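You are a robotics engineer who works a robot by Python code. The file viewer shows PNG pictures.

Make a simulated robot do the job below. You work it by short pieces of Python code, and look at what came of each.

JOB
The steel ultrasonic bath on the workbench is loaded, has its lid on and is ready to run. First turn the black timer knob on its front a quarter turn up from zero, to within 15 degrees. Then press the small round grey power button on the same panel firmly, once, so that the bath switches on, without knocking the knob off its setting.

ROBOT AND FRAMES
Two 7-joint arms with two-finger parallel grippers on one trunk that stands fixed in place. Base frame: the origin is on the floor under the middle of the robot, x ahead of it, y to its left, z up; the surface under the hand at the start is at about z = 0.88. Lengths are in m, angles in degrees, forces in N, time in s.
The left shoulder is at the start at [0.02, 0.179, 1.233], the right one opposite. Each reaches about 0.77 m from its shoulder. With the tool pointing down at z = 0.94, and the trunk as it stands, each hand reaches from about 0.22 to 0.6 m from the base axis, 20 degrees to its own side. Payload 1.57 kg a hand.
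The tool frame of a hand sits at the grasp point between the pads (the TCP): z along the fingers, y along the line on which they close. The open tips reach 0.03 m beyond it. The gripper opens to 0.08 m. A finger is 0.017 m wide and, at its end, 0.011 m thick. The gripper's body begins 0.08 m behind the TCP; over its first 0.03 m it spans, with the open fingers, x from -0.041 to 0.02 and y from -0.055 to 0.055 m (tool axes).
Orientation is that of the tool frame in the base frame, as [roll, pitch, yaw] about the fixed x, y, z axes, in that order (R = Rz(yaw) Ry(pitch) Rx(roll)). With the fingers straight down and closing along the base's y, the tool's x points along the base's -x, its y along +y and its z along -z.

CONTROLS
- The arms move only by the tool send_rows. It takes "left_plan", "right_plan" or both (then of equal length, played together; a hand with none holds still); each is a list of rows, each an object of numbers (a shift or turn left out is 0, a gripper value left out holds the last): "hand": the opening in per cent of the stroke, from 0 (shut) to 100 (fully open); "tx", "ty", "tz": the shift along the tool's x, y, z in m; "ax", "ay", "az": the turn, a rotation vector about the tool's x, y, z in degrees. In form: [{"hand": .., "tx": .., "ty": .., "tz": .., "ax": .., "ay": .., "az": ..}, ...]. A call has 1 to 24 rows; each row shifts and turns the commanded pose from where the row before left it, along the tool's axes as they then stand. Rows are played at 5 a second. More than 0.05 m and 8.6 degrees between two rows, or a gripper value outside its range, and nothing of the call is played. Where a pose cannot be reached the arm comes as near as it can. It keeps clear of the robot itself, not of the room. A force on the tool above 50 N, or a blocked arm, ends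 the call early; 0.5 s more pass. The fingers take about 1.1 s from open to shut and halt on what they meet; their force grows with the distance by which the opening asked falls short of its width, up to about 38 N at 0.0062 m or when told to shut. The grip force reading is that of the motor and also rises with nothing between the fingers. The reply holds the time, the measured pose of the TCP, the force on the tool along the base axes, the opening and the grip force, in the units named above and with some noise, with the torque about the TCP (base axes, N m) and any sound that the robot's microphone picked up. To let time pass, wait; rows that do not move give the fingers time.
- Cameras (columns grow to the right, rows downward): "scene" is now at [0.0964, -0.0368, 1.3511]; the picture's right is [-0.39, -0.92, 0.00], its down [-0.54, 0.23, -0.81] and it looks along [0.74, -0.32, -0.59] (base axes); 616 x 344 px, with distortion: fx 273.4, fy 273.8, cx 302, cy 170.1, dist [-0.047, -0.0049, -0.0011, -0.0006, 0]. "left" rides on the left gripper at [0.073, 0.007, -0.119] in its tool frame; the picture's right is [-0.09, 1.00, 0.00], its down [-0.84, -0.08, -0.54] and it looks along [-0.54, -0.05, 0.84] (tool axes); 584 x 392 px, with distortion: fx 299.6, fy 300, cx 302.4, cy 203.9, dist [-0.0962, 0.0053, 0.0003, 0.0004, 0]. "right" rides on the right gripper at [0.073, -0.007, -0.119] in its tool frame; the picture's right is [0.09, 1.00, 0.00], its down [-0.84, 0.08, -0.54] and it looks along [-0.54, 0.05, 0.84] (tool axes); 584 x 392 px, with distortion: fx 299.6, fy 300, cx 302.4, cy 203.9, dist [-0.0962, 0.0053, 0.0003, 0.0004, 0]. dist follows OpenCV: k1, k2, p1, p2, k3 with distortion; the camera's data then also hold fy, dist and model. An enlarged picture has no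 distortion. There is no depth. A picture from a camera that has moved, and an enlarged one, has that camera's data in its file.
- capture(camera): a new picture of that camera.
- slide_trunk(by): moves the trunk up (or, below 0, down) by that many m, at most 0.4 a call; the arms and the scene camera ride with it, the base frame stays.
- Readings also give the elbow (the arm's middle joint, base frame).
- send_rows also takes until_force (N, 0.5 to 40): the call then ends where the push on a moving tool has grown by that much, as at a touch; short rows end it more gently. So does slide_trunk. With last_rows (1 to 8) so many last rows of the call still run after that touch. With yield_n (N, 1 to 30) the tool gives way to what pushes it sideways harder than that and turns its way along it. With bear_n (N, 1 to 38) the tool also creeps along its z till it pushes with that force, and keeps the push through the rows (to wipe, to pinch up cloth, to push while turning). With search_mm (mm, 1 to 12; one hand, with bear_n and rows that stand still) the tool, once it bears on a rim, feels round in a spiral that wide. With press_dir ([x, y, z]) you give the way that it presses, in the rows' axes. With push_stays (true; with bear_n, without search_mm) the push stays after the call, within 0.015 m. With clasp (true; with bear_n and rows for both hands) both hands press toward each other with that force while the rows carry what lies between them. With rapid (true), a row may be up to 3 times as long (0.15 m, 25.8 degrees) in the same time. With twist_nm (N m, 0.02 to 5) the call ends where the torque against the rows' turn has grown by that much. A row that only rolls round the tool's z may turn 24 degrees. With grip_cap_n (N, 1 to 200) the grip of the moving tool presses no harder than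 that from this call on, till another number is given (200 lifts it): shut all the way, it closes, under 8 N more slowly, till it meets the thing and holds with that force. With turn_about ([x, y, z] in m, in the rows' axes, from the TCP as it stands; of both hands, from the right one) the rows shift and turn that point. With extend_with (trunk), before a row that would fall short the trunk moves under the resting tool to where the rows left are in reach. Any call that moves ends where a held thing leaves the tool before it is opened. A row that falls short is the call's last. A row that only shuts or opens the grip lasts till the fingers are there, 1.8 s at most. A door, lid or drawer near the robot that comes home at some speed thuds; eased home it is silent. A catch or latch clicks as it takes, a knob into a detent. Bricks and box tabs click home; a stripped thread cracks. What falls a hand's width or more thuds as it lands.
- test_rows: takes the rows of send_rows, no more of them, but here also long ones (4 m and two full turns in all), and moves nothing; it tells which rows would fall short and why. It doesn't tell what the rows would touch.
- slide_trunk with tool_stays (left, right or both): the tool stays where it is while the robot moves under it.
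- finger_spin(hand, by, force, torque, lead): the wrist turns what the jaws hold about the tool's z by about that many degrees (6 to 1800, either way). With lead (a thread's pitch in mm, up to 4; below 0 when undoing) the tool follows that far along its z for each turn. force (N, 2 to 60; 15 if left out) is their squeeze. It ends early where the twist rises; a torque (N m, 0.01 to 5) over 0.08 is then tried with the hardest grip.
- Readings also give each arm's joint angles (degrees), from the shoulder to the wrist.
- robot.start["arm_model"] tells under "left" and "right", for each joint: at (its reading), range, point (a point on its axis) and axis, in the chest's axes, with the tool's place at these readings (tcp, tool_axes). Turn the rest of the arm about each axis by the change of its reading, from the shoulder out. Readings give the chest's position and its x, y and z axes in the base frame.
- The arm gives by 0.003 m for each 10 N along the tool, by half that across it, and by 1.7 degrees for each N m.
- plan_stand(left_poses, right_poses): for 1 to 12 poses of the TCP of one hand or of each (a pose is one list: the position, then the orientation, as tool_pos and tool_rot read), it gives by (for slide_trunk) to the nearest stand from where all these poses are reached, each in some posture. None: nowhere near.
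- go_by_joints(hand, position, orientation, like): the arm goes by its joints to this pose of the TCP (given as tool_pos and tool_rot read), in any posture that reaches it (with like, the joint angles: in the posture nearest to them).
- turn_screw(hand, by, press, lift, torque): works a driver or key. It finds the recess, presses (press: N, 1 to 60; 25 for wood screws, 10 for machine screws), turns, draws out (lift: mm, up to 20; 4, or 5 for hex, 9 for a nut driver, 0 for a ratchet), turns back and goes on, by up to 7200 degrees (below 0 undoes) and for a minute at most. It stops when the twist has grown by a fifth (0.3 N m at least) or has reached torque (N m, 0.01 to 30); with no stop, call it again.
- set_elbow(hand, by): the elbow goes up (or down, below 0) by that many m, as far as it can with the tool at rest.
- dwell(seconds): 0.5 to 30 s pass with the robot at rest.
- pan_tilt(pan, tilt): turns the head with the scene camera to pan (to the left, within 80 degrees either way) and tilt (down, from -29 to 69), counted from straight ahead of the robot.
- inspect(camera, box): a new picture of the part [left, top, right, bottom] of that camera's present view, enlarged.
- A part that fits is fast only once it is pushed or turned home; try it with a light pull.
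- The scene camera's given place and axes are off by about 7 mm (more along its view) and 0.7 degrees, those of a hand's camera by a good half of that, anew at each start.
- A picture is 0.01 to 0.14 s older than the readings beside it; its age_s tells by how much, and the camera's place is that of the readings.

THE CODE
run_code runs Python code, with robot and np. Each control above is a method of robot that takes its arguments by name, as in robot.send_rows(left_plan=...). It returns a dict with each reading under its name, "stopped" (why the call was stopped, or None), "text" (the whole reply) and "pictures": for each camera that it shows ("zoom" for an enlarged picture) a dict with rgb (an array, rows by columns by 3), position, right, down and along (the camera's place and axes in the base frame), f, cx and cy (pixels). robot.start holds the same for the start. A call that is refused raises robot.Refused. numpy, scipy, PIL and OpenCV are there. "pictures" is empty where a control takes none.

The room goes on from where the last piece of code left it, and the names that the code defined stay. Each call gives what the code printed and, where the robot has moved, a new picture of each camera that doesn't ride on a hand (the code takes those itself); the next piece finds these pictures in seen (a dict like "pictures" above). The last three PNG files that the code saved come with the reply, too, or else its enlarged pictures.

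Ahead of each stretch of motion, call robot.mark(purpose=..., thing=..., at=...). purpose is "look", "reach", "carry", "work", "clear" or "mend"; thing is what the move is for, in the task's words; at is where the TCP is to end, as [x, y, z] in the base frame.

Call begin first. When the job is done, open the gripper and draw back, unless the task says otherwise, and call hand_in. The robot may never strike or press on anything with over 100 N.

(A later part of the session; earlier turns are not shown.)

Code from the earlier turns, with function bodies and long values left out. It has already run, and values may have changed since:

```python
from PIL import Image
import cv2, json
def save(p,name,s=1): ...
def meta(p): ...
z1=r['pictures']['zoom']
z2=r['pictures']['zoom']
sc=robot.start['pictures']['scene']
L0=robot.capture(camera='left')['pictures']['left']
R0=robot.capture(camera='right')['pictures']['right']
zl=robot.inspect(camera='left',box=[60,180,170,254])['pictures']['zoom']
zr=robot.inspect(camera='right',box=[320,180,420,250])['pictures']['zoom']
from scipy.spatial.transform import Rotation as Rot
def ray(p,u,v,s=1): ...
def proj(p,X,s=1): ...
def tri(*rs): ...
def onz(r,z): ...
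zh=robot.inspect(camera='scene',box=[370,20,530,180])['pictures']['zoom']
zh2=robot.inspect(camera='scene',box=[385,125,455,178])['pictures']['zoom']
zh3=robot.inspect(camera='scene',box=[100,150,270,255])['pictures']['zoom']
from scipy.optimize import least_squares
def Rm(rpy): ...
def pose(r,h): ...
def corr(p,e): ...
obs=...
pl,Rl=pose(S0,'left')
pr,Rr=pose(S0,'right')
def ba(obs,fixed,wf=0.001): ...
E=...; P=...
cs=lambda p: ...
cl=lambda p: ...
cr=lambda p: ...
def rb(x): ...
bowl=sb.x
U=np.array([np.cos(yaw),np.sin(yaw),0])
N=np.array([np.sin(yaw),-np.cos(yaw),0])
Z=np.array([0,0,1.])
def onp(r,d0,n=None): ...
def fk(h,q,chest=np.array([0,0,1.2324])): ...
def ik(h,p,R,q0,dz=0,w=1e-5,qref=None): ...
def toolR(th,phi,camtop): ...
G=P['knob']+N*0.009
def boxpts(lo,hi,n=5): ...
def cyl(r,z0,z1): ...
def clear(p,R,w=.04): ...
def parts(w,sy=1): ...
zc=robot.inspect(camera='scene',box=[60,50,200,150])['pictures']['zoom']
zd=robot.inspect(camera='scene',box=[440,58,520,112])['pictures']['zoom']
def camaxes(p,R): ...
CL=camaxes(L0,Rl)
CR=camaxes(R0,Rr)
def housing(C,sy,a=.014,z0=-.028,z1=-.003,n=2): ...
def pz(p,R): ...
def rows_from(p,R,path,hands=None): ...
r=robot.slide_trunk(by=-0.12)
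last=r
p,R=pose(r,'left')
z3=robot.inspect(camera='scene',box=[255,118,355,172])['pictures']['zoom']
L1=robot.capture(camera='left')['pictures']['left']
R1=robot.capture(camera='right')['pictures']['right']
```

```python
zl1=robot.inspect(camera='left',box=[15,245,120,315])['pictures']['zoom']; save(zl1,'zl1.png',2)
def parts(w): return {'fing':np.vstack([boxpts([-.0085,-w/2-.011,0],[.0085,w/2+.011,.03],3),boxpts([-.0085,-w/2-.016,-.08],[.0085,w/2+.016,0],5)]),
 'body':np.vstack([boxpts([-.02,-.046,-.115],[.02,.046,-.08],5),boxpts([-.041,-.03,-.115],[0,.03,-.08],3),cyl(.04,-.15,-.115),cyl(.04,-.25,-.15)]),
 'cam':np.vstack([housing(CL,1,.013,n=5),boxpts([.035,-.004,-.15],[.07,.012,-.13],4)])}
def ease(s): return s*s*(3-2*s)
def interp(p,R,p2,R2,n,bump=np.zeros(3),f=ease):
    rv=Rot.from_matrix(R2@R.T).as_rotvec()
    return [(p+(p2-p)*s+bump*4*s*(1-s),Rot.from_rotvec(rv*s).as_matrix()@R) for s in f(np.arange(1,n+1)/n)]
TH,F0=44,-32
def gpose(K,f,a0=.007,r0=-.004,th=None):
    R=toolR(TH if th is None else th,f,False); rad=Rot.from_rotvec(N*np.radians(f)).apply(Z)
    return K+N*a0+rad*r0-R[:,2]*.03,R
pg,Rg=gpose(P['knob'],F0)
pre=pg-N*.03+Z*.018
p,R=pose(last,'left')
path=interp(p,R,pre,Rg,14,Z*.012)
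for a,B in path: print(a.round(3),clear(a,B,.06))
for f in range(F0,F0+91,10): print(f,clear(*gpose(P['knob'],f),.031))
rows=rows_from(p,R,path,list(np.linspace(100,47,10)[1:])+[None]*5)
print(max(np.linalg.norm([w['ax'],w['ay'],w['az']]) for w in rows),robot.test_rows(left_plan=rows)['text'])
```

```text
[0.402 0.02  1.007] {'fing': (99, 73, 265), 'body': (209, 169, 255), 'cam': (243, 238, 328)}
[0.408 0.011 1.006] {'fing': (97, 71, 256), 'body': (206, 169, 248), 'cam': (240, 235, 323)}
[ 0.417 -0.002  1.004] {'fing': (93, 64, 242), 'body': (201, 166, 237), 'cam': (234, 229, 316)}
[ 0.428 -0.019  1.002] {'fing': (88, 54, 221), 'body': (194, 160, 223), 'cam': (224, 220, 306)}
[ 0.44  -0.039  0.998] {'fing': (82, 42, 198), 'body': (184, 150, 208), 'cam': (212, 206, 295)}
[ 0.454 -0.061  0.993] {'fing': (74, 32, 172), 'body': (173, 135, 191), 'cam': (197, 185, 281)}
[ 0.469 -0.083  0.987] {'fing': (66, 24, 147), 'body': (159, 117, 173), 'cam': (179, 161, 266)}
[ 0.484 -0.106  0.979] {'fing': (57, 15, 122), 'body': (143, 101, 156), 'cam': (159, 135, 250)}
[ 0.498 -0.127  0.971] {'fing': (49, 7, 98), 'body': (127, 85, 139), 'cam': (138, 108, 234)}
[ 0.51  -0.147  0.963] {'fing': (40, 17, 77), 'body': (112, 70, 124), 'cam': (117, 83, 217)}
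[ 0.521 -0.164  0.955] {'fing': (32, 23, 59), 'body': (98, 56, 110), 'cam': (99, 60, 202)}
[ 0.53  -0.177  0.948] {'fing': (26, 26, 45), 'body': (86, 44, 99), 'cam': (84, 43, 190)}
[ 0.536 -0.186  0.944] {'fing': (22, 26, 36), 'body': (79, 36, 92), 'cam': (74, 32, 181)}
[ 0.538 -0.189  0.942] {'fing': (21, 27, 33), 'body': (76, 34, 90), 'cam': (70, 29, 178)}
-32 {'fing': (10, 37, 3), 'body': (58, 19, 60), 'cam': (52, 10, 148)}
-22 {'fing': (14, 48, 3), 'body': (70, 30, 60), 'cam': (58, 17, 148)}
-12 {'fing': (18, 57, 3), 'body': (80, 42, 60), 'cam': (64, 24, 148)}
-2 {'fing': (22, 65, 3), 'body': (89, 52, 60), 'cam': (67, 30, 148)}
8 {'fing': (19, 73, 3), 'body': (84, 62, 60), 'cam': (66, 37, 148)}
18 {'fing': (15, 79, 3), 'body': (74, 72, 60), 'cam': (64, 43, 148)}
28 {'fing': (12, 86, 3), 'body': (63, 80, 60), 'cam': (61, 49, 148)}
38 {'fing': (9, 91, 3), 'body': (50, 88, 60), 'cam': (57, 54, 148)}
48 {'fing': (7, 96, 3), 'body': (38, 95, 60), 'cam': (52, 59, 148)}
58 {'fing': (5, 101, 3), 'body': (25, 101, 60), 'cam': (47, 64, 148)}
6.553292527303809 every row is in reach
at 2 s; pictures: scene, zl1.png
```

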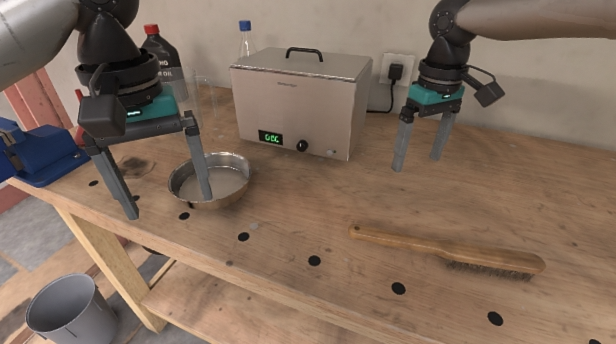

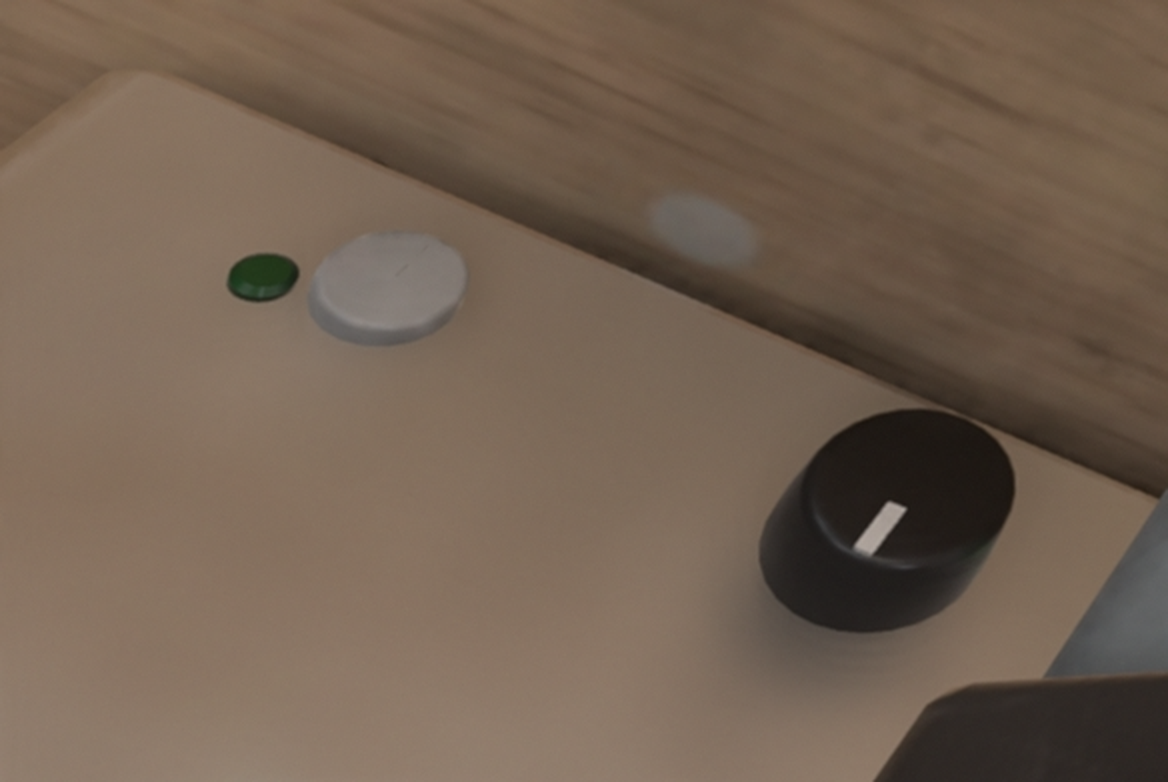

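```python
path=interp(p,R,pre,Rg,14,Z*.018-U*.022)
print(min(min(v[1] for v in clear(a,B,.06).values()) for a,B in path))
rows=rows_from(p,R,path,list(np.linspace(100,46,10)[1:])+[None]*5)
t=robot.test_rows(left_plan=rows)['text']; print(t)
assert 'every row' in t
def show(r):
    print(r['stopped'],{k:r[k] for k in r if k.startswith('left_') or k in('time','chest position')}); print([l for l in r['text'].split('\n') if not l.startswith(('left_','right_','time','chest','head','trunk'))])
robot.mark(purpose='reach',thing='black timer knob',at=[float(a) for a in pg])
last=robot.send_rows(left_plan=rows); show(last); cmd=path[-1]; print(pz(*cmd))
L2=robot.capture(camera='left')['pictures']['left']; save(L2,'L2.png',2)
def zoomat(cam,full,X,w):
    u,v=proj(full,X); h=w*full['rgb'].shape[0]/full['rgb'].shape[1]
    return robot.inspect(camera=cam,box=[int(u-w/2),int(v-h/2),int(u+w/2),int(v+h/2)])['pictures']['zoom']
zl2=zoomat('left',L2,P['knob']+Z*.008,150); save(zl2,'zl2.png',2)
s2=robot.capture(camera='scene')['pictures']['scene']; z4=zoomat('scene',cs(s2),P['knob'],100); save(z4,'z4.png',2)
for k in ('knob','btn','led','mark'): print(k,proj(cl(L2),P[k],2),proj(cl(zl2),P[k],2))
```

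```text
21
every row is in reach
None {'time': 5.3, 'left_tool_pos': [0.5376, -0.1894, 0.9379], 'left_tool_rot': [-138.5, 37.6, 163.5], 'left_wrist_force': [-0.2, 0.1, 0.0], 'left_wrist_torque': [-0.02, 0.0, 0.01], 'left_grip_width': 0.0371, 'left_grasp_force': 0.2, 'left_joint angles': [72.1, 2.7, -67.1, 60.6, 84.6, -49.2, 14.3], 'left_elbow': [0.3025, 0.1663, 1.0357], 'chest position': [0.0008, -0.0003, 1.1136]}
["left joints allow a turn about the tool's z of: [180.0, -160.0]"]
[0.537696314499726, -0.1890236216206404, 0.9422773376230027, -138.02751808091847, 37.59201552587994, 163.7556666049902]
knob [641.0605119  331.80803524] [654.13847919 319.48460034]
btn [494.5489004  251.61658023] [88.12265546  6.96691592]
led [463.34589994 253.43825103] [-33.82467333  12.73964902]
mark [632.41010871 349.10115076] [620.86229206 385.95415099]
at 5 s; pictures: scene, L2.png, zl2.png, z4.png
```

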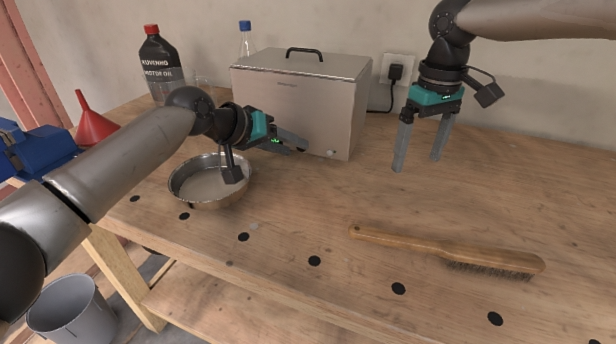

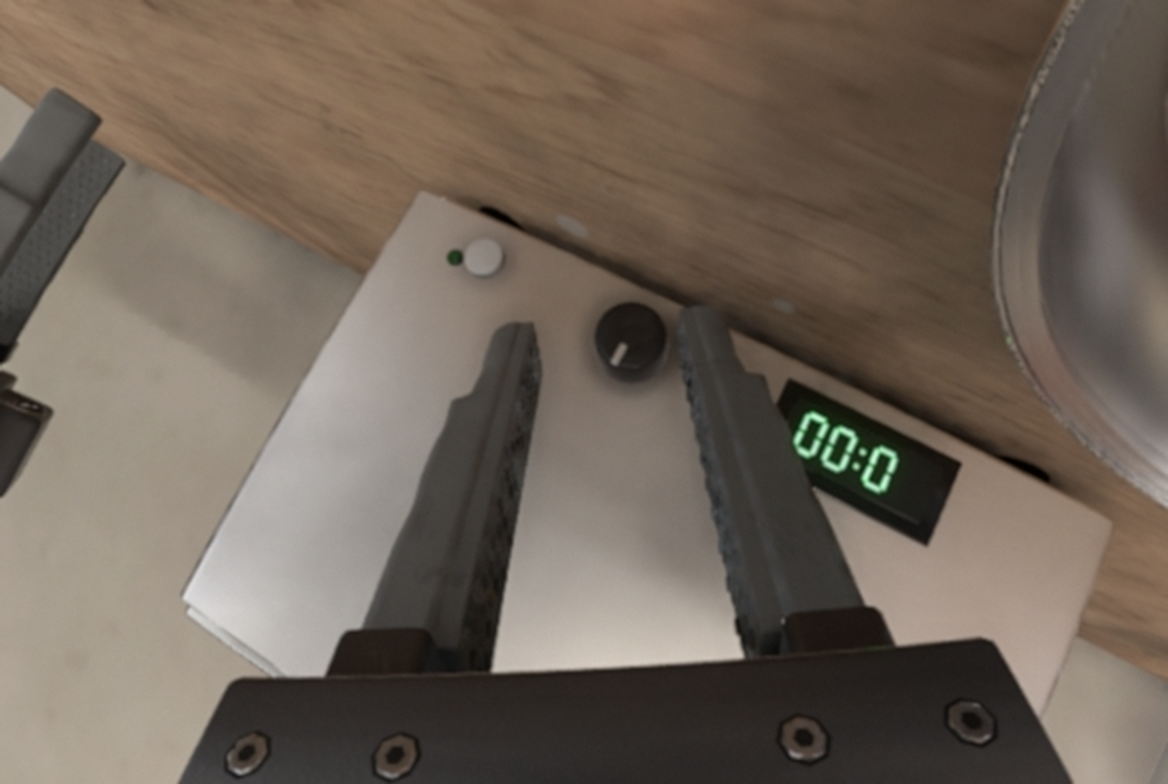

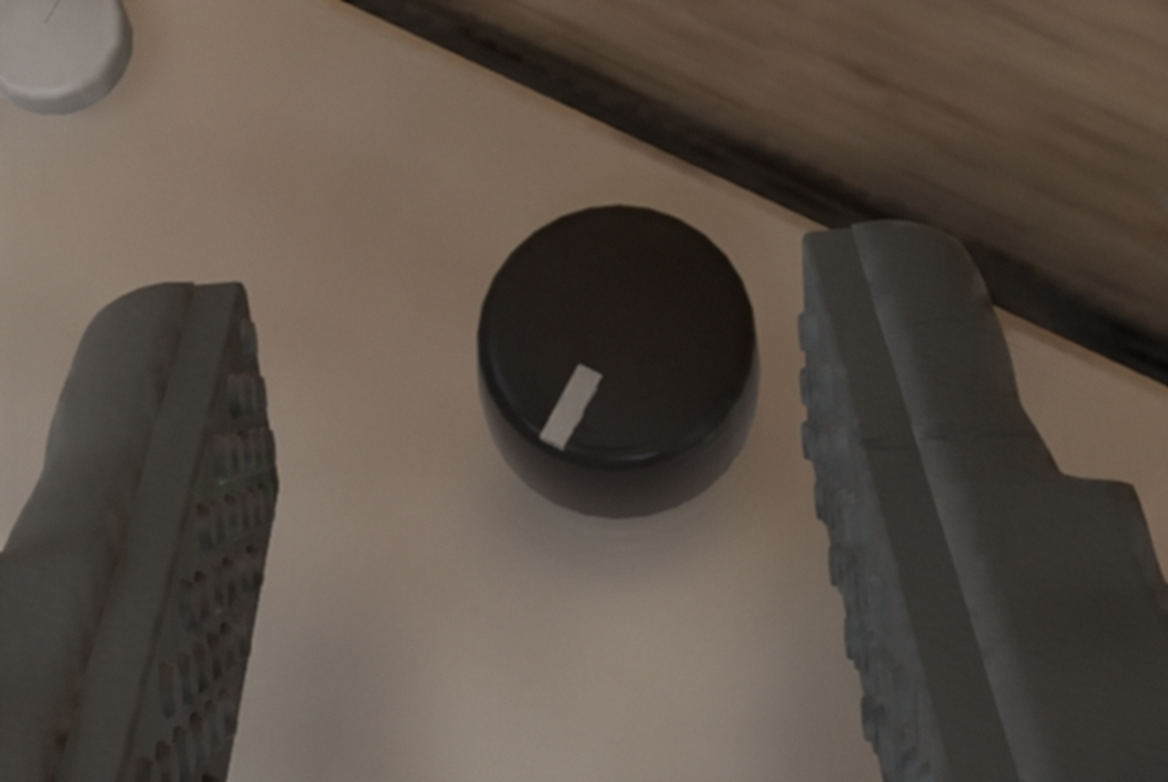

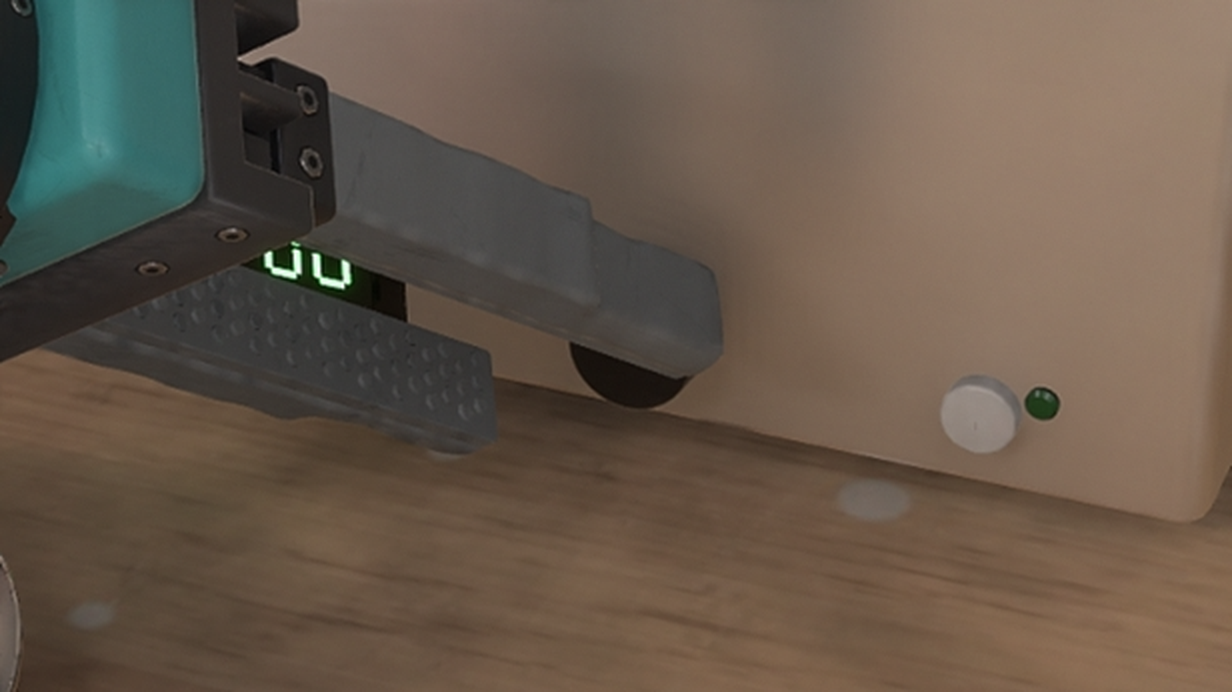

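```python
rr=[robot.capture(camera='left') for i in range(5)]
print(rr[0].keys()); print([r['pictures']['left']['position'] for r in rr])
R2=robot.capture(camera='right')['pictures']['right']; save(R2,'R2.png',2)
zb2=robot.inspect(camera='left',box=[195,85,300,155])['pictures']['zoom']; save(zb2,'zb2.png',2)
p2,Rq2=pose(last,'left')
for X in ([.0085,-.01855,.03],[-.0085,-.01855,.03],[.0085,.01855,.03],[-.0085,.01855,.03]):
    print(X,proj(cl(zl2),p2+Rq2@X,2).round(),proj(cs(z4),p2+Rq2@X,2).round())
z5=robot.inspect(camera='scene',box=[150,110,330,215])['pictures']['zoom']; save(z5,'z5.png',2)
```

```text
dict_keys(['stopped', 'text', 'taken', 'pictures'])
[array([ 0.4571, -0.0782,  0.9621]), array([ 0.4571, -0.0782,  0.9621]), array([ 0.4571, -0.0782,  0.9621]), array([ 0.4571, -0.0782,  0.9621]), array([ 0.4571, -0.0782,  0.9621])]
[0.0085, -0.01855, 0.03] [275. 235.] [678. 390.]
[-0.0085, -0.01855, 0.03] [310. 453.] [668. 294.]
[0.0085, 0.01855, 0.03] [820. 187.] [506. 450.]
[-0.0085, 0.01855, 0.03] [825. 410.] [498. 357.]
at 5 s; pictures: R2.png, zb2.png, z5.png
```

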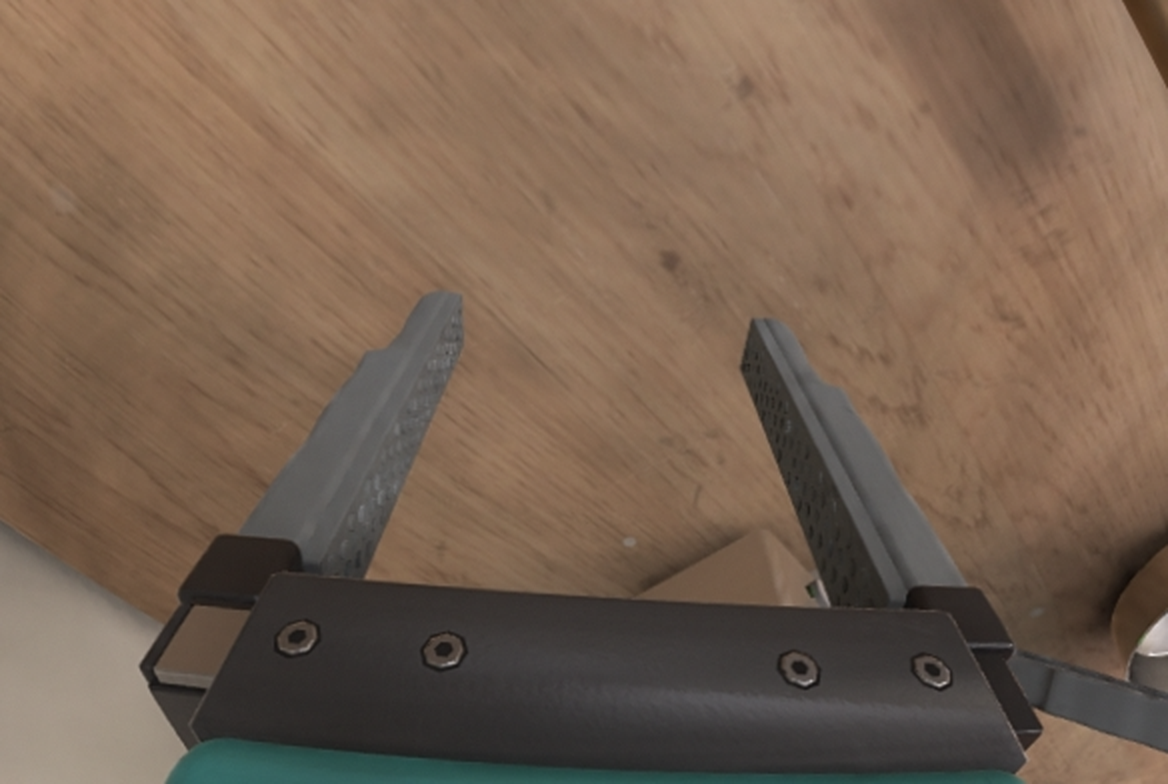

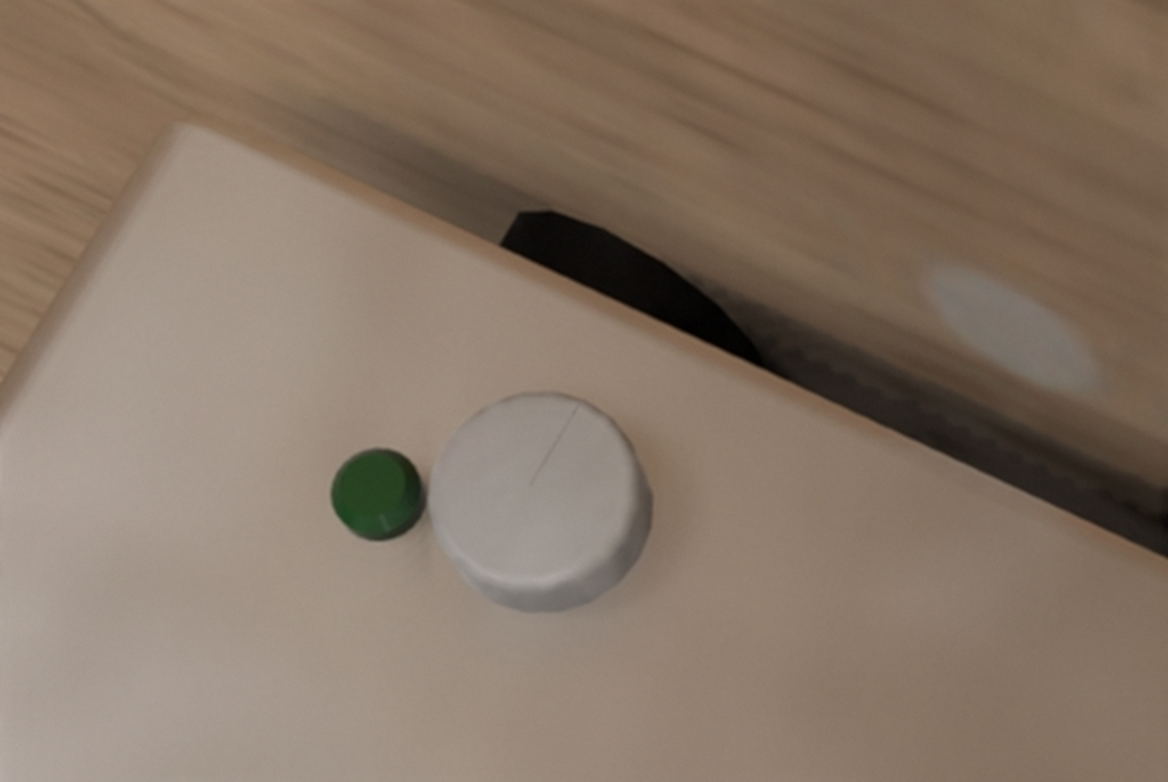

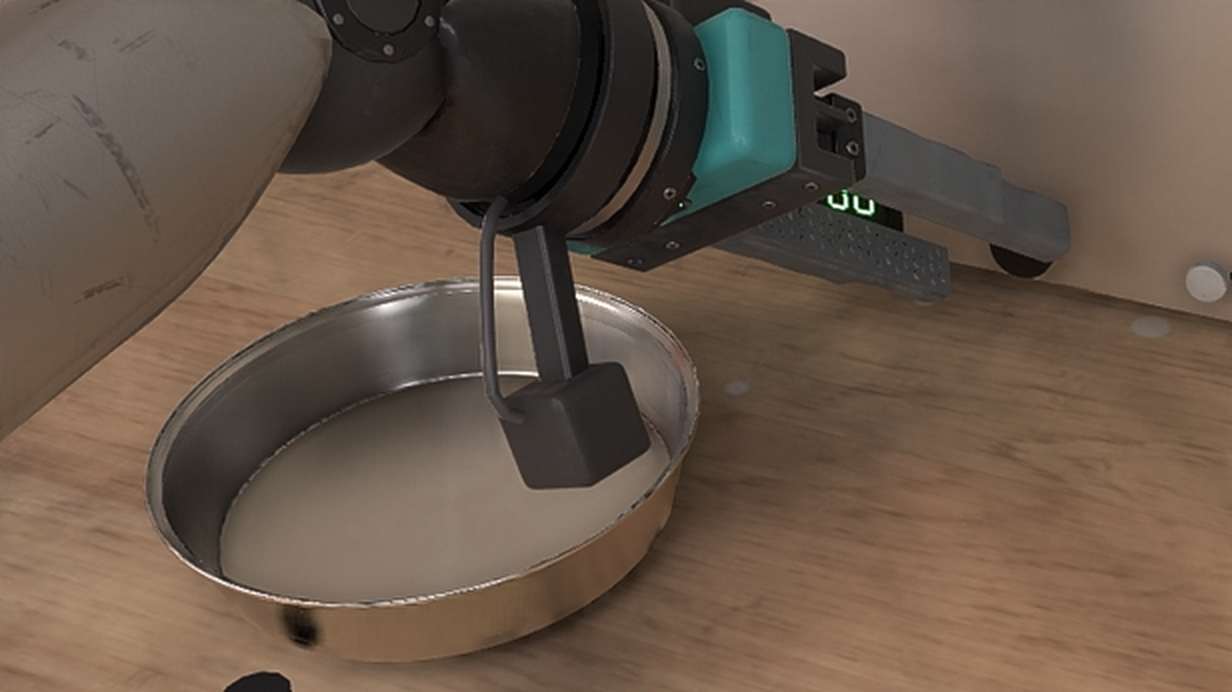

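```python
obs2={k:list(v) for k,v in obs.items()}
obs2['led']+=[('s',z3,980,428),('l',zl1,263,274),('l',zb2,376,489),('s',z4,1042,404)]
obs2['btn']+=[('s',z3,916,442),('l',zl1,392,281),('l',zb2,531,486),('s',z4,978,418)]
obs2['knob']+=[('s',z3,565,378),('l',zl1,909,488),('l',zl2,616,334)]
obs2['mark']+=[('s',z3,560,348),('l',zl1,880,529),('l',zl2,571,407)]
obs2['T_spot']+=[('s',z3,812,524),('l',zl1,704,231),('l',zb2,1012,328),('s',z4,874,500)]
obs2['T_spot3']=[('s',z2,408,464),('s',z3,384,472),('l',L2,783,307)]
obs2['T_h1']+=[('l',L1,153,66)]; obs2['T_h2']+=[('l',L1,414,250)]; obs2['T_h3']+=[('l',L1,631,405)]; obs2['T_h4']+=[('l',L1,793,522)]
obs2['T_spot2']+=[('r',R1,629,540)]
obs2['d_br']=[('s',z2,373,356),('s',z3,345,353),('l',L2,789,379)]
obs2['d_bl']=[('s',z2,109,289),('s',z3,52,293),('l',L2,961,463)]
obs2['d_tl']=[('s',z2,97,177),('s',z3,38,154),('l',L2,928,545)]
del obs2['corner']
# finger corners: (cam,pic,u,v,shot of the hand,sx,sy,width)
fg=[('s',zh2,817,476,'r0',1,-1,.0804),('s',zh2,733,420,'r0',-1,-1,.0804),('s',zh2,362,610,'r0',1,1,.0804),('s',zh3,323,452,'l0',1,1,.08),
('l',L0,763,304,'l0',1,1,.08),('l',L0,759,354,'l0',-1,1,.08),('l',L0,453,331,'l0',1,-1,.08),('l',L0,467,380,'l0',-1,-1,.08),
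('r',R0,753,318,'r0',1,1,.08),('r',R0,741,368,'r0',-1,1,.08),('r',R0,461,294,'r0',1,-1,.08),('r',R0,464,343,'r0',-1,-1,.08),
('l',zl2,241,283,'l2',1,-1,.037),('l',zl2,805,236,'l2',1,1,.037),('l',zl2,276,488,'l2',-1,-1,.037),
('s',z4,490,351,'l2',-1,1,.037),('s',z4,496,439,'l2',1,1,.037),('s',z4,681,378,'l2',1,-1,.037)]
hp={'l0':(pl,Rl),'r0':(pr,Rr),'l1':(p,R),'l2':(p2,Rq2),'r1':pose(last,'right')}
shots={'s0':[sc,z1,z2,zh,zh2,zh3],'s1':[z3],'s2':[z4,z5],'l0':[L0,zl],'l1':[L1,zl1],'l2':[L2,zl2,zb2],'r0':[R0,zr],'r1':[R1]}
def ba2(obs,fg,ref):
    names=list(obs); ci={'s':0,'l':1,'r':2}; sn=list(shots); sid={id(q):k for k in shots for q in shots[k]}
    X0=np.concatenate([tri(*[ray(corr(q,E[c]),u,v,2) for c,q,u,v in obs[n]])[0] for n in names]); ns=len(sn)
    def unpack(x): return x[:18].reshape(3,6),x[18],x[19:22],dict(zip(sn,x[22:22+6*ns].reshape(-1,6))),x[22+6*ns:].reshape(-1,3)
    def cam(q,c,Ee,D):
        k=sid[id(q)]; d=D[k]; q=corr(q,Ee[ci[c]]); dR=Rot.from_rotvec(d[3:]).as_matrix(); o=hp[k][0] if k in hp else q['position']
        q['position']=o+dR@(q['position']-o)+d[:3]
        for a in ('right','down','along'): q[a]=dR@q[a]
        return q
    def res(x):
        Ee,zt,g,D,X=unpack(x); out=[]; cc={id(q):cam(q,k[0],Ee,D) for k in shots for q in shots[k]}
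        for n,Pp in zip(names,X):
            for c,q,u,v in obs[n]: out+=list((proj(cc[id(q)],Pp,2)-[u,v])/(2*q['f'])/(0.002 if 'dist' in q else 0.0007))
            if n.startswith('T_'): out.append((Pp[2]-zt)/0.0003)
        for c,q,u,v,k,sx,sy,w in fg:
            Pp=hp[k][0]+D[k][:3]+Rot.from_rotvec(D[k][3:]).apply(hp[k][1]@[sx*(.0085+g[0]),sy*(w/2+g[1]),.03+g[2]])
            out+=list((proj(cc[id(q)],Pp,2)-[u,v])/(2*q['f'])*np.linalg.norm(Pp-q['position'])/.0005)
        for i,k in enumerate([1,.55,.55]): out+=list(Ee[i,:3]/(k*np.array([.004,.004,.007])))+list(Ee[i,3:]/(k*np.radians(.5)))
        out+=list(g/.0007)
        for k in sn: out+=list(D[k][:3]/.0007)+list(D[k][3:]/np.radians(.12))
        return np.array(out)
    s=least_squares(res,np.r_[np.zeros(18),0.877,np.zeros(3+6*ns),X0],x_scale=0.001,max_nfev=8)
    Ee,zt,g,D,X=unpack(s.x); print('cost',s.cost,len(s.fun)-len(s.x),'table',zt,'g',g.round(4))
    for k,e in list(zip('slr',Ee))+list(D.items()): print(k,(e[:3]*1000).round(1),np.degrees(e[3:]).round(2))
    X=hp[ref][0]+Rot.from_rotvec(-D[ref][3:]).apply(X-hp[ref][0]-D[ref][:3])
    return dict(zip('slr',Ee)),dict(zip(names,X))
E2,P2=ba2(obs2,fg,'l2')
for k in P2: print(k,P2[k].round(4),round(P2[k]@N,4),round(P2[k]@U,4))
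```

```text
cost 59.921022161108375 119 table 0.880046282714166 g [-0.0006  0.0012 -0.    ]
s [-3.3  6.4  5.7] [-0.4  -0.22  0.03]
l [-0.6 -1.9  1.7] [ 0.01 -0.11  0.08]
r [-0.   3.7 -4. ] [0.32 0.12 0.08]
s0 [-0.1  0.1  0.1] [ 0.06 -0.02 -0.03]
s1 [ 0.1 -0.  -0. ] [ 0.03 -0.02 -0.03]
s2 [-0.   0.  -0.2] [-0.07  0.06  0.07]
l0 [-0.2 -0.2 -0.5] [-0.02 -0.04 -0.01]
l1 [0.2 0.1 0.2] [-0.04  0.01  0.03]
l2 [0.4 0.3 0.7] [0.03 0.02 0.03]
r0 [-0.1 -0.   0.3] [0.05 0.07 0.01]
r1 [-0.3 -0.2 -0.4] [-0.01  0.04 -0.01]
led [ 0.5198 -0.2871  0.9092] 0.5705 0.1645
btn [ 0.5255 -0.278   0.9053] 0.5681 0.175
knob [ 0.5604 -0.2269  0.9113] 0.5567 0.2358
mark [ 0.5587 -0.225   0.9189] 0.5541 0.2359
T_spot [ 0.5443 -0.268   0.8792] 0.5744 0.1954
T_spot2 [ 0.5261 -0.3659  0.8795] 0.6307 0.1132
T_h1 [ 0.3122 -0.143   0.8793] 0.3219 0.1196
T_h2 [ 0.3967 -0.0584  0.8793] 0.3218 0.2392
T_h3 [0.4814 0.0264 0.8793] 0.3217 0.3591
T_h4 [0.5664 0.1111 0.8793] 0.322 0.4791
brush [ 0.3123 -0.2106  0.9188] 0.3697 0.072
T_spot3 [ 0.5903 -0.203   0.8795] 0.561 0.2738
d_br [ 0.6058 -0.2015  0.897 ] 0.5709 0.2859
d_bl [ 0.6474 -0.1578  0.8975] 0.5694 0.3462
d_tl [ 0.65   -0.1585  0.9254] 0.5717 0.3475
at 5 s; pictures: none, as the robot has not moved
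```

```python
E=E2
K=onp(ray(cl(zl2),616,334,2),0.5555); print('K',K)
print('radius',[np.linalg.norm(onp(ray(cl(zl2),u,v,2),.5565)-K-N*.001).round(4) for u,v in [(478,340),(756,340),(616,205)]])
def markang(q,a,b,d=.5553):
    v=onp(ray(q,*b,2),d)-onp(ray(q,*a,2),d); return np.degrees(np.arctan2(-v@U,v[2]))
print('mark angle',markang(cl(zl2),(591,369),(551,444)))
for d in (.5695,.5715,.5735): print(d,'base r',np.linalg.norm(onp(ray(cl(zl2),616,518,2),d)-K-N*(d-.5555)).round(4))
a,b=onz(ray(cl(L2),440,197,2),.891),onz(ray(cl(L2),1100,516,2),.891); print('edge',a,b,np.degrees(np.arctan2(*(b-a)[[1,0]])))
pts=[(cs(zh3),u,v) for u,v in [(634,505),(700,380),(810,313),(930,292),(1060,333),(1108,425),(1050,545),(930,615),(810,638),(690,603)]]+[(cl(L0),u,v) for u,v in [(530,298),(654,400),(545,497),(620,335),(470,478)]]+[(cl(L2),u,v) for u,v in [(992,250),(1020,120),(1050,410),(1150,497)]]
bowl=least_squares(rb,bowl).x; print('bowl',bowl)
def clear(p,R,w=.04):
    out={}
    for k,Q in parts(w).items():
        W=Q@R.T+p; dr=np.linalg.norm(W[:,:2]-bowl[:2],axis=1)-bowl[3]; dzz=W[:,2]-bowl[2]
        out[k]=(round((W[:,2].min()-.8793)*1000),round(np.hypot(np.maximum(dr,0),np.maximum(dzz,0)).min()*1000),round((0.5715-(W@N).max())*1000,1))
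    return out
pg,Rg=gpose(K,F0); print(pg,clear(pg,Rg,.037),clear(*gpose(K,F0+90),.031))
path=interp(p2,Rq2,pg,Rg,5,Z*.002,f=lambda s:1-(1-s)**1.6)
for a,B in path: print(clear(a,B,.037))
assert min(v[1] for v in clear(pg,Rg,.037).values())>=7
robot.mark(purpose='reach',thing='black timer knob',at=[float(a) for a in pg])
last=robot.send_rows(left_plan=rows_from(p2,Rq2,path),until_force=3); show(last)
L3=robot.capture(camera='left')['pictures']['left']
zl3=zoomat('left',L3,K,150); save(zl3,'zl3.png',2)
z6=zoomat('scene',cs(s2),K,100); save(z6,'z6.png',2)
z7=robot.inspect(camera='scene',box=[150,110,330,215])['pictures']['zoom']; save(z7,'z7.png',2)
print(proj(cl(zl3),K,2))
```

```text
K [ 0.55974845 -0.22584719  0.91159237]
radius [np.float64(0.0111), np.float64(0.0112), np.float64(0.0113)]
mark angle -0.21742412072453357
0.5695 base r 0.0118
0.5715 base r 0.0113
0.5735 base r 0.0108
edge [ 0.5075 -0.3005  0.891 ] [ 0.6852 -0.1246  0.891 ] 44.70833848329091
bowl [ 0.52823211 -0.03426983  0.92081711  0.07478877]
[ 0.55574871 -0.20922742  0.92587328] {'fing': (8, 34, np.float64(3.1)), 'body': (57, 18, np.float64(59.6)), 'cam': (51, 10, np.float64(148.4))} {'fing': (4, 100, np.float64(3.1)), 'body': (24, 100, np.float64(59.6)), 'cam': (46, 64, np.float64(148.4))}
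{'fing': (18, 33, np.float64(21.9)), 'body': (68, 26, np.float64(78.3)), 'cam': (62, 21, np.float64(167.1))}
{'fing': (15, 35, np.float64(14.9)), 'body': (65, 23, np.float64(71.4)), 'cam': (59, 18, np.float64(160.2))}
{'fing': (12, 36, np.float64(9.3)), 'body': (61, 20, np.float64(65.8)), 'cam': (56, 14, np.float64(154.6))}
{'fing': (10, 35, np.float64(5.1)), 'body': (59, 19, np.float64(61.7)), 'cam': (53, 12, np.float64(150.4))}
{'fing': (8, 34, np.float64(3.1)), 'body': (57, 18, np.float64(59.6)), 'cam': (51, 10, np.float64(148.4))}
None {'time': 7.0, 'left_tool_pos': [0.5577, -0.2087, 0.9279], 'left_tool_rot': [-137.8, 37.5, 163.9], 'left_wrist_force': [-0.1, -0.8, 0.1], 'left_wrist_torque': [-0.01, 0.0, 0.0], 'left_grip_width': 0.0371, 'left_grasp_force': 0.1, 'left_joint angles': [72.7, -5.4, -64.6, 45.3, 88.0, -48.8, 4.2], 'left_elbow': [0.2975, 0.1264, 1.0379], 'chest position': [0.0008, -0.0005, 1.1135]}
["left joints allow a turn about the tool's z of: [170.0, -170.0]"]
[598.7275472  425.32611152]
at 7 s; pictures: scene, zl3.png, z6.png, z7.png
```

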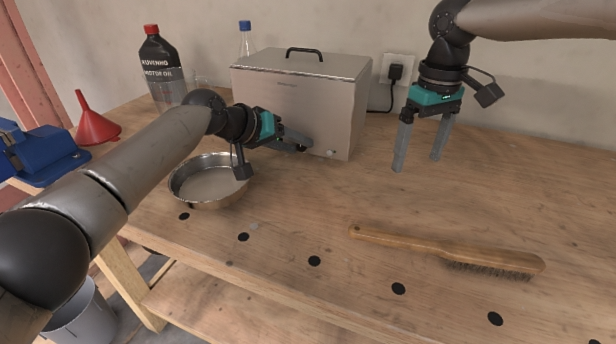

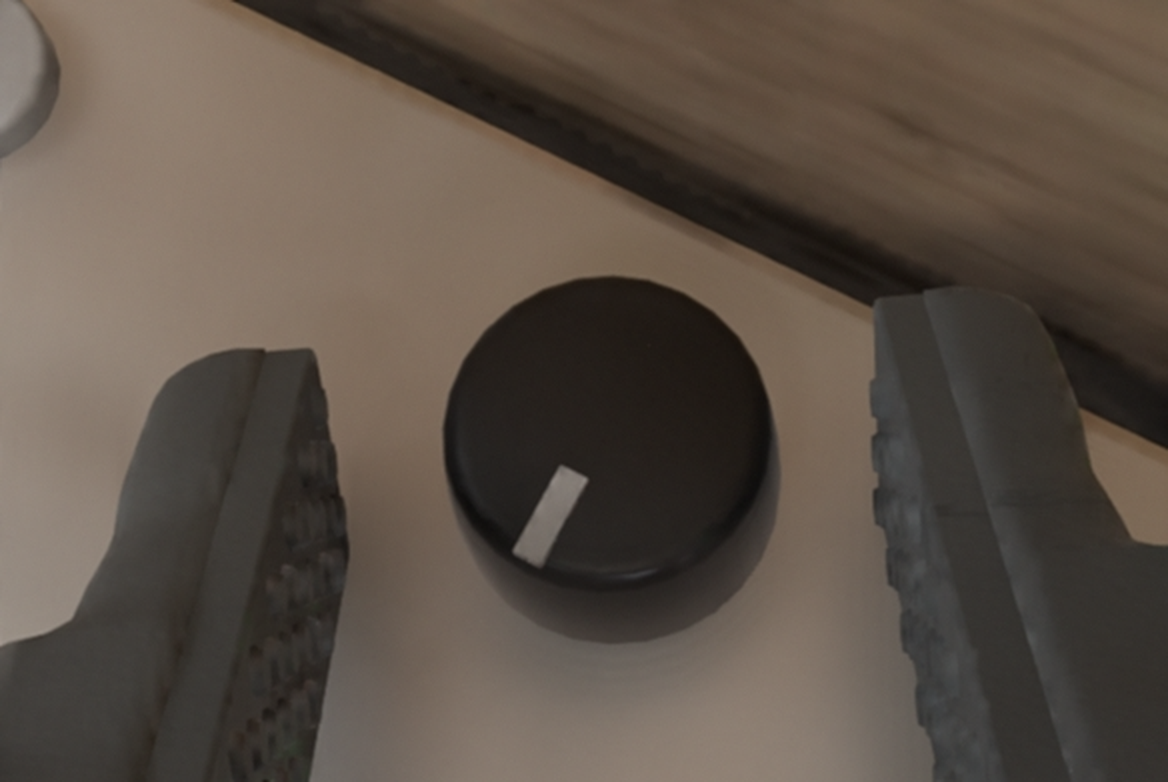

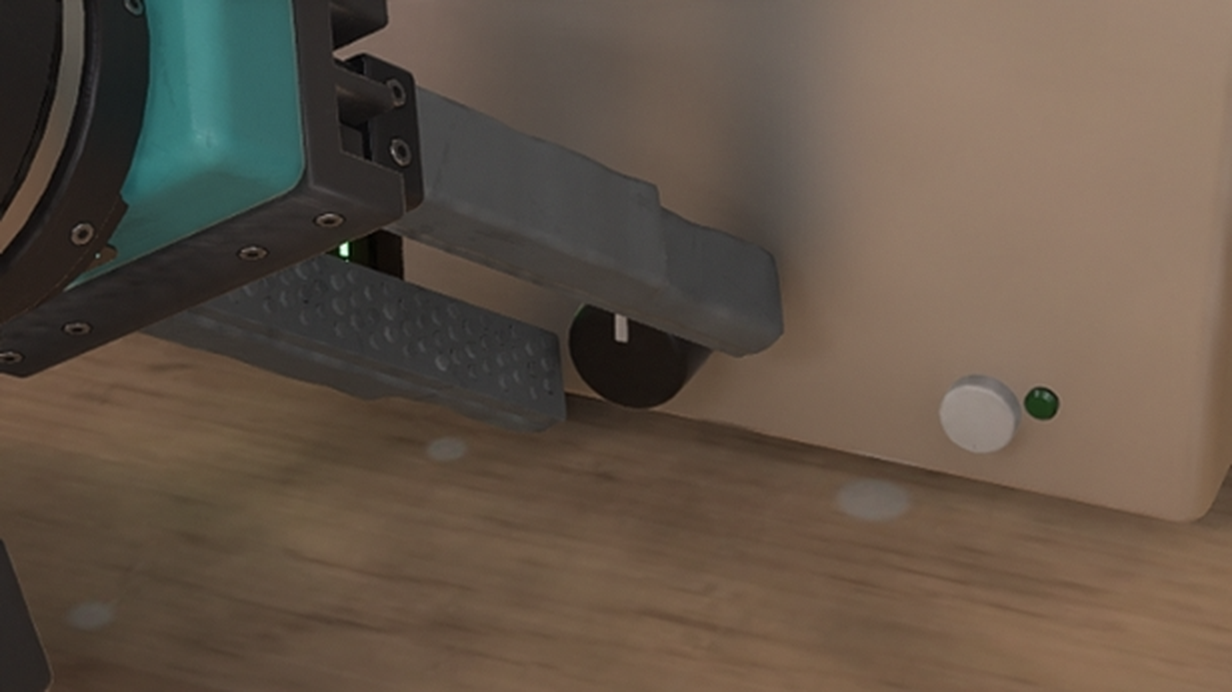

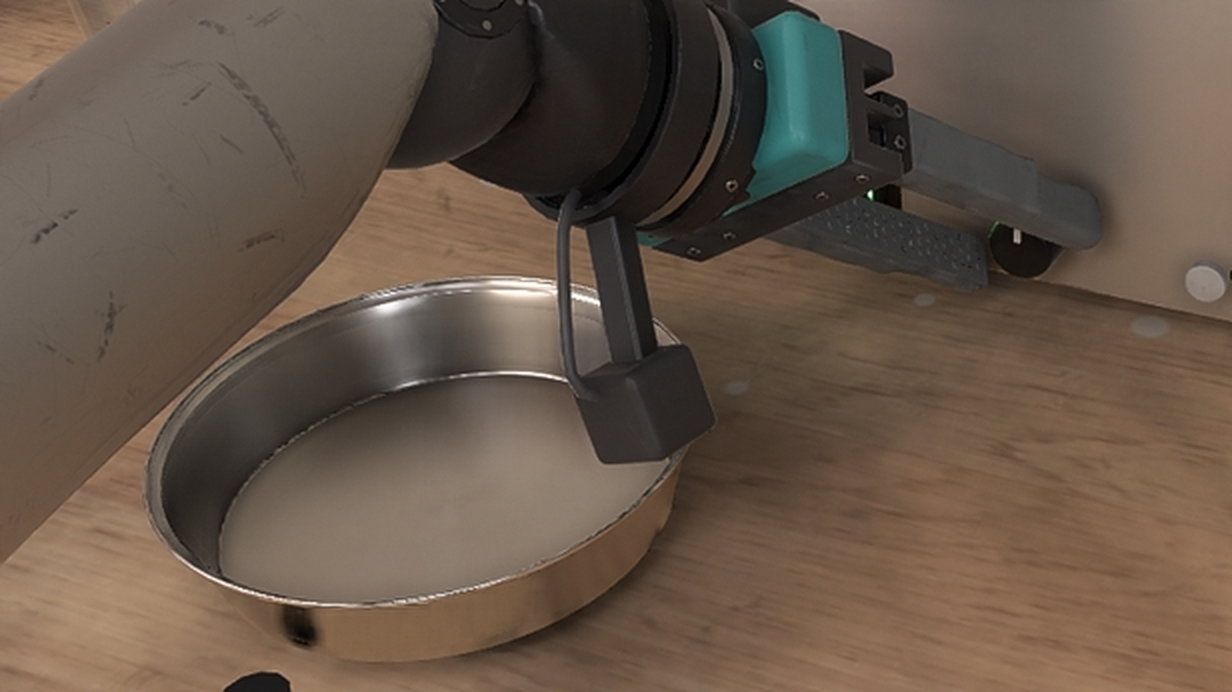

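```python
p3,R3=pose(last,'left')
K3=onp(ray(cl(zl3),609,431,2),0.5555); print(K3,'radius',[np.linalg.norm(onp(ray(cl(zl3),u,v,2),.5565)-K3-N*.001).round(4) for u,v in [(443,432),(775,432),(610,276)]])
print('axis in tool',R3.T@(K3+N*.005-p3),R3.T@N)
robot.mark(purpose='reach',thing='black timer knob',at=[float(a) for a in p3])
last=robot.send_rows(left_plan=[{'hand':0}],grip_cap_n=20); show(last)
zl4=zoomat('left',L3,K,150); save(zl4,'zl4.png',2)
z8=zoomat('scene',cs(s2),K,100); save(z8,'z8.png',2)
```

```text
[ 0.56032517 -0.22527046  0.91162755] radius [np.float64(0.0115), np.float64(0.0112), np.float64(0.0115)]
axis in tool [0.00078663 0.00032739 0.02657578] [-6.94552707e-01 -2.49699408e-05  7.19441823e-01]
None {'time': 8.0, 'left_tool_pos': [0.5581, -0.2083, 0.9279], 'left_tool_rot': [-137.9, 37.7, 164.0], 'left_wrist_force': [2.5, -2.0, 0.6], 'left_mean force': [0.42, -0.42, -0.17], 'left_wrist_torque': [-0.01, 0.03, 0.03], 'left_grip_width': 0.0227, 'left_grasp_force': 18.7, 'left_joint angles': [72.6, -5.2, -64.7, 45.7, 87.8, -48.6, 4.5], 'left_elbow': [0.2992, 0.1282, 1.042], 'chest position': [0.0011, -0.0006, 1.1135]}
["left joints allow a turn about the tool's z of: [170.0, -170.0]"]
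at 8 s; pictures: scene, zl4.png, z8.png
```

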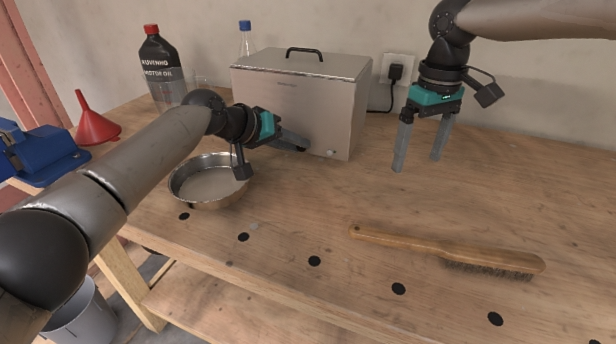

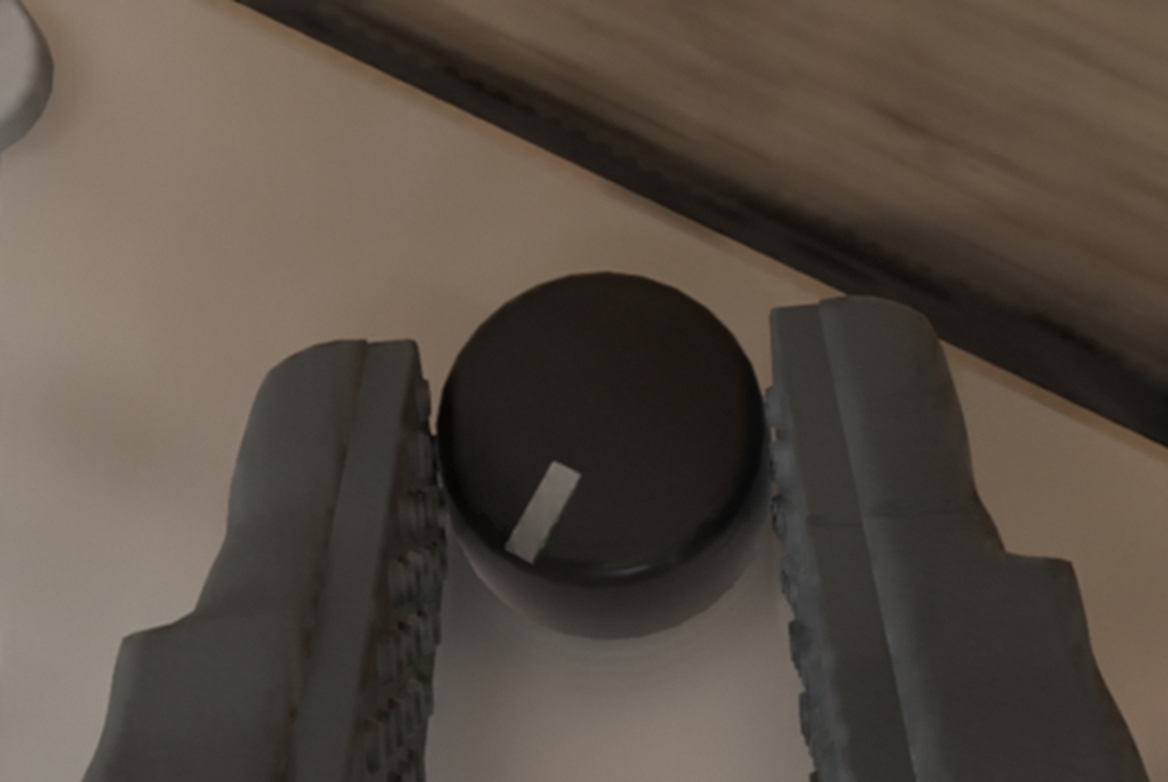

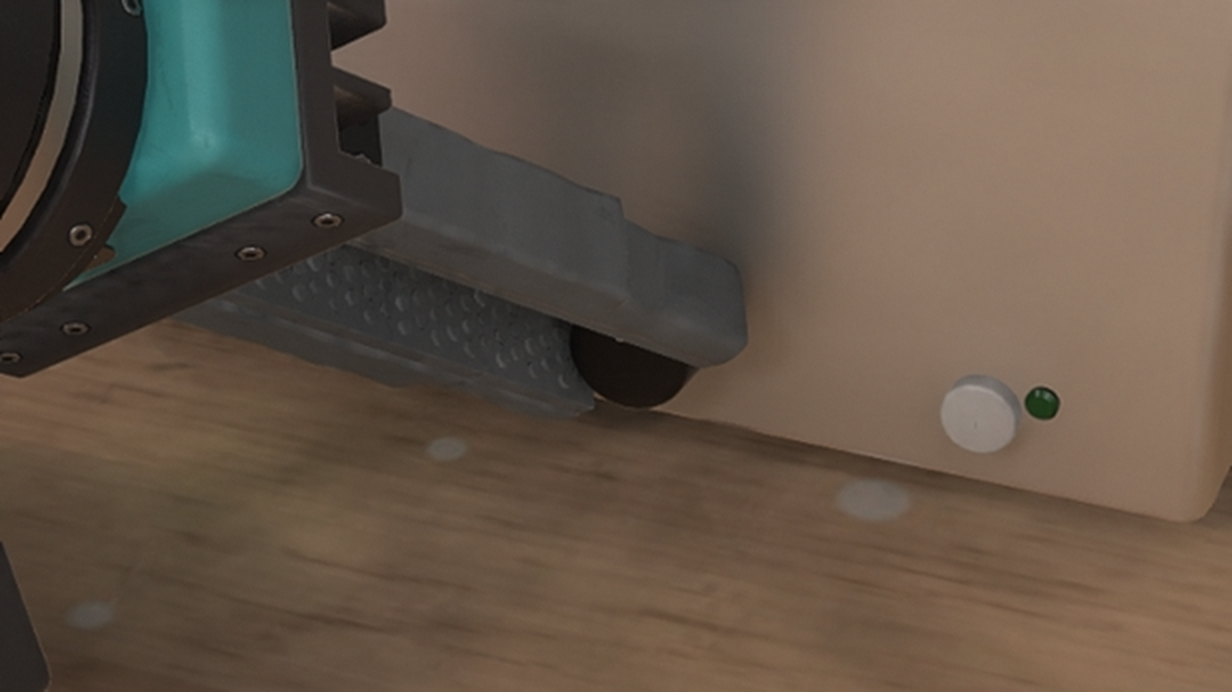

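```python
ax=np.array([-.6946,0,.7194]); c=[.0007,0.0,.0265]
st=np.array([3,5.5]+[7.3]*10+[5.5,3]); st*=90/st.sum()
rows=[dict(ax=float(ax[0]*s),az=float(ax[2]*s)) for s in st]
Rend=R3@Rot.from_rotvec(ax*np.pi/2).as_matrix(); pend=p3+R3@c-Rend@c
robot.mark(purpose='work',thing='black timer knob',at=[float(a) for a in pend])
last=robot.send_rows(left_plan=rows,turn_about=c,twist_nm=0.45,until_force=18); show(last)
p4,R4=pose(last,'left'); print(pend,Rot.from_matrix(R4@R3.T).as_rotvec(degrees=True)@np.array([N,U,Z]).T)
L5=robot.capture(camera='left')['pictures']['left']; save(L5,'L5.png',2)
zl5=zoomat('left',L3,K,150); save(zl5,'zl5.png',2)
s5=robot.capture(camera='scene')['pictures']['scene']
z9=zoomat('scene',cs(s5),K,100); save(z9,'z9.png',2)
```

```text
None {'time': 11.2, 'left_tool_pos': [0.5392, -0.2276, 0.9217], 'left_tool_rot': [113.6, 22.8, 94.0], 'left_wrist_force': [-0.2, 0.3, -2.0], 'left_wrist_torque': [-0.03, -0.02, 0.01], 'left_grip_width': 0.0227, 'left_grasp_force': 17.7, 'left_joint angles': [84.9, -23.1, -110.3, 57.9, 23.0, -70.2, 36.8], 'left_elbow': [0.2758, 0.0412, 1.0804], 'chest position': [0.0009, -0.0005, 1.1129]}
["left joints allow a turn about the tool's z of: [210.0, -150.0]", 'heard: click']
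[ 0.53926048 -0.22714188  0.92197607] [8.98495289e+01 2.86755305e-02 3.53661474e-01]
at 11 s; pictures: scene, L5.png, zl5.png, z9.png
```

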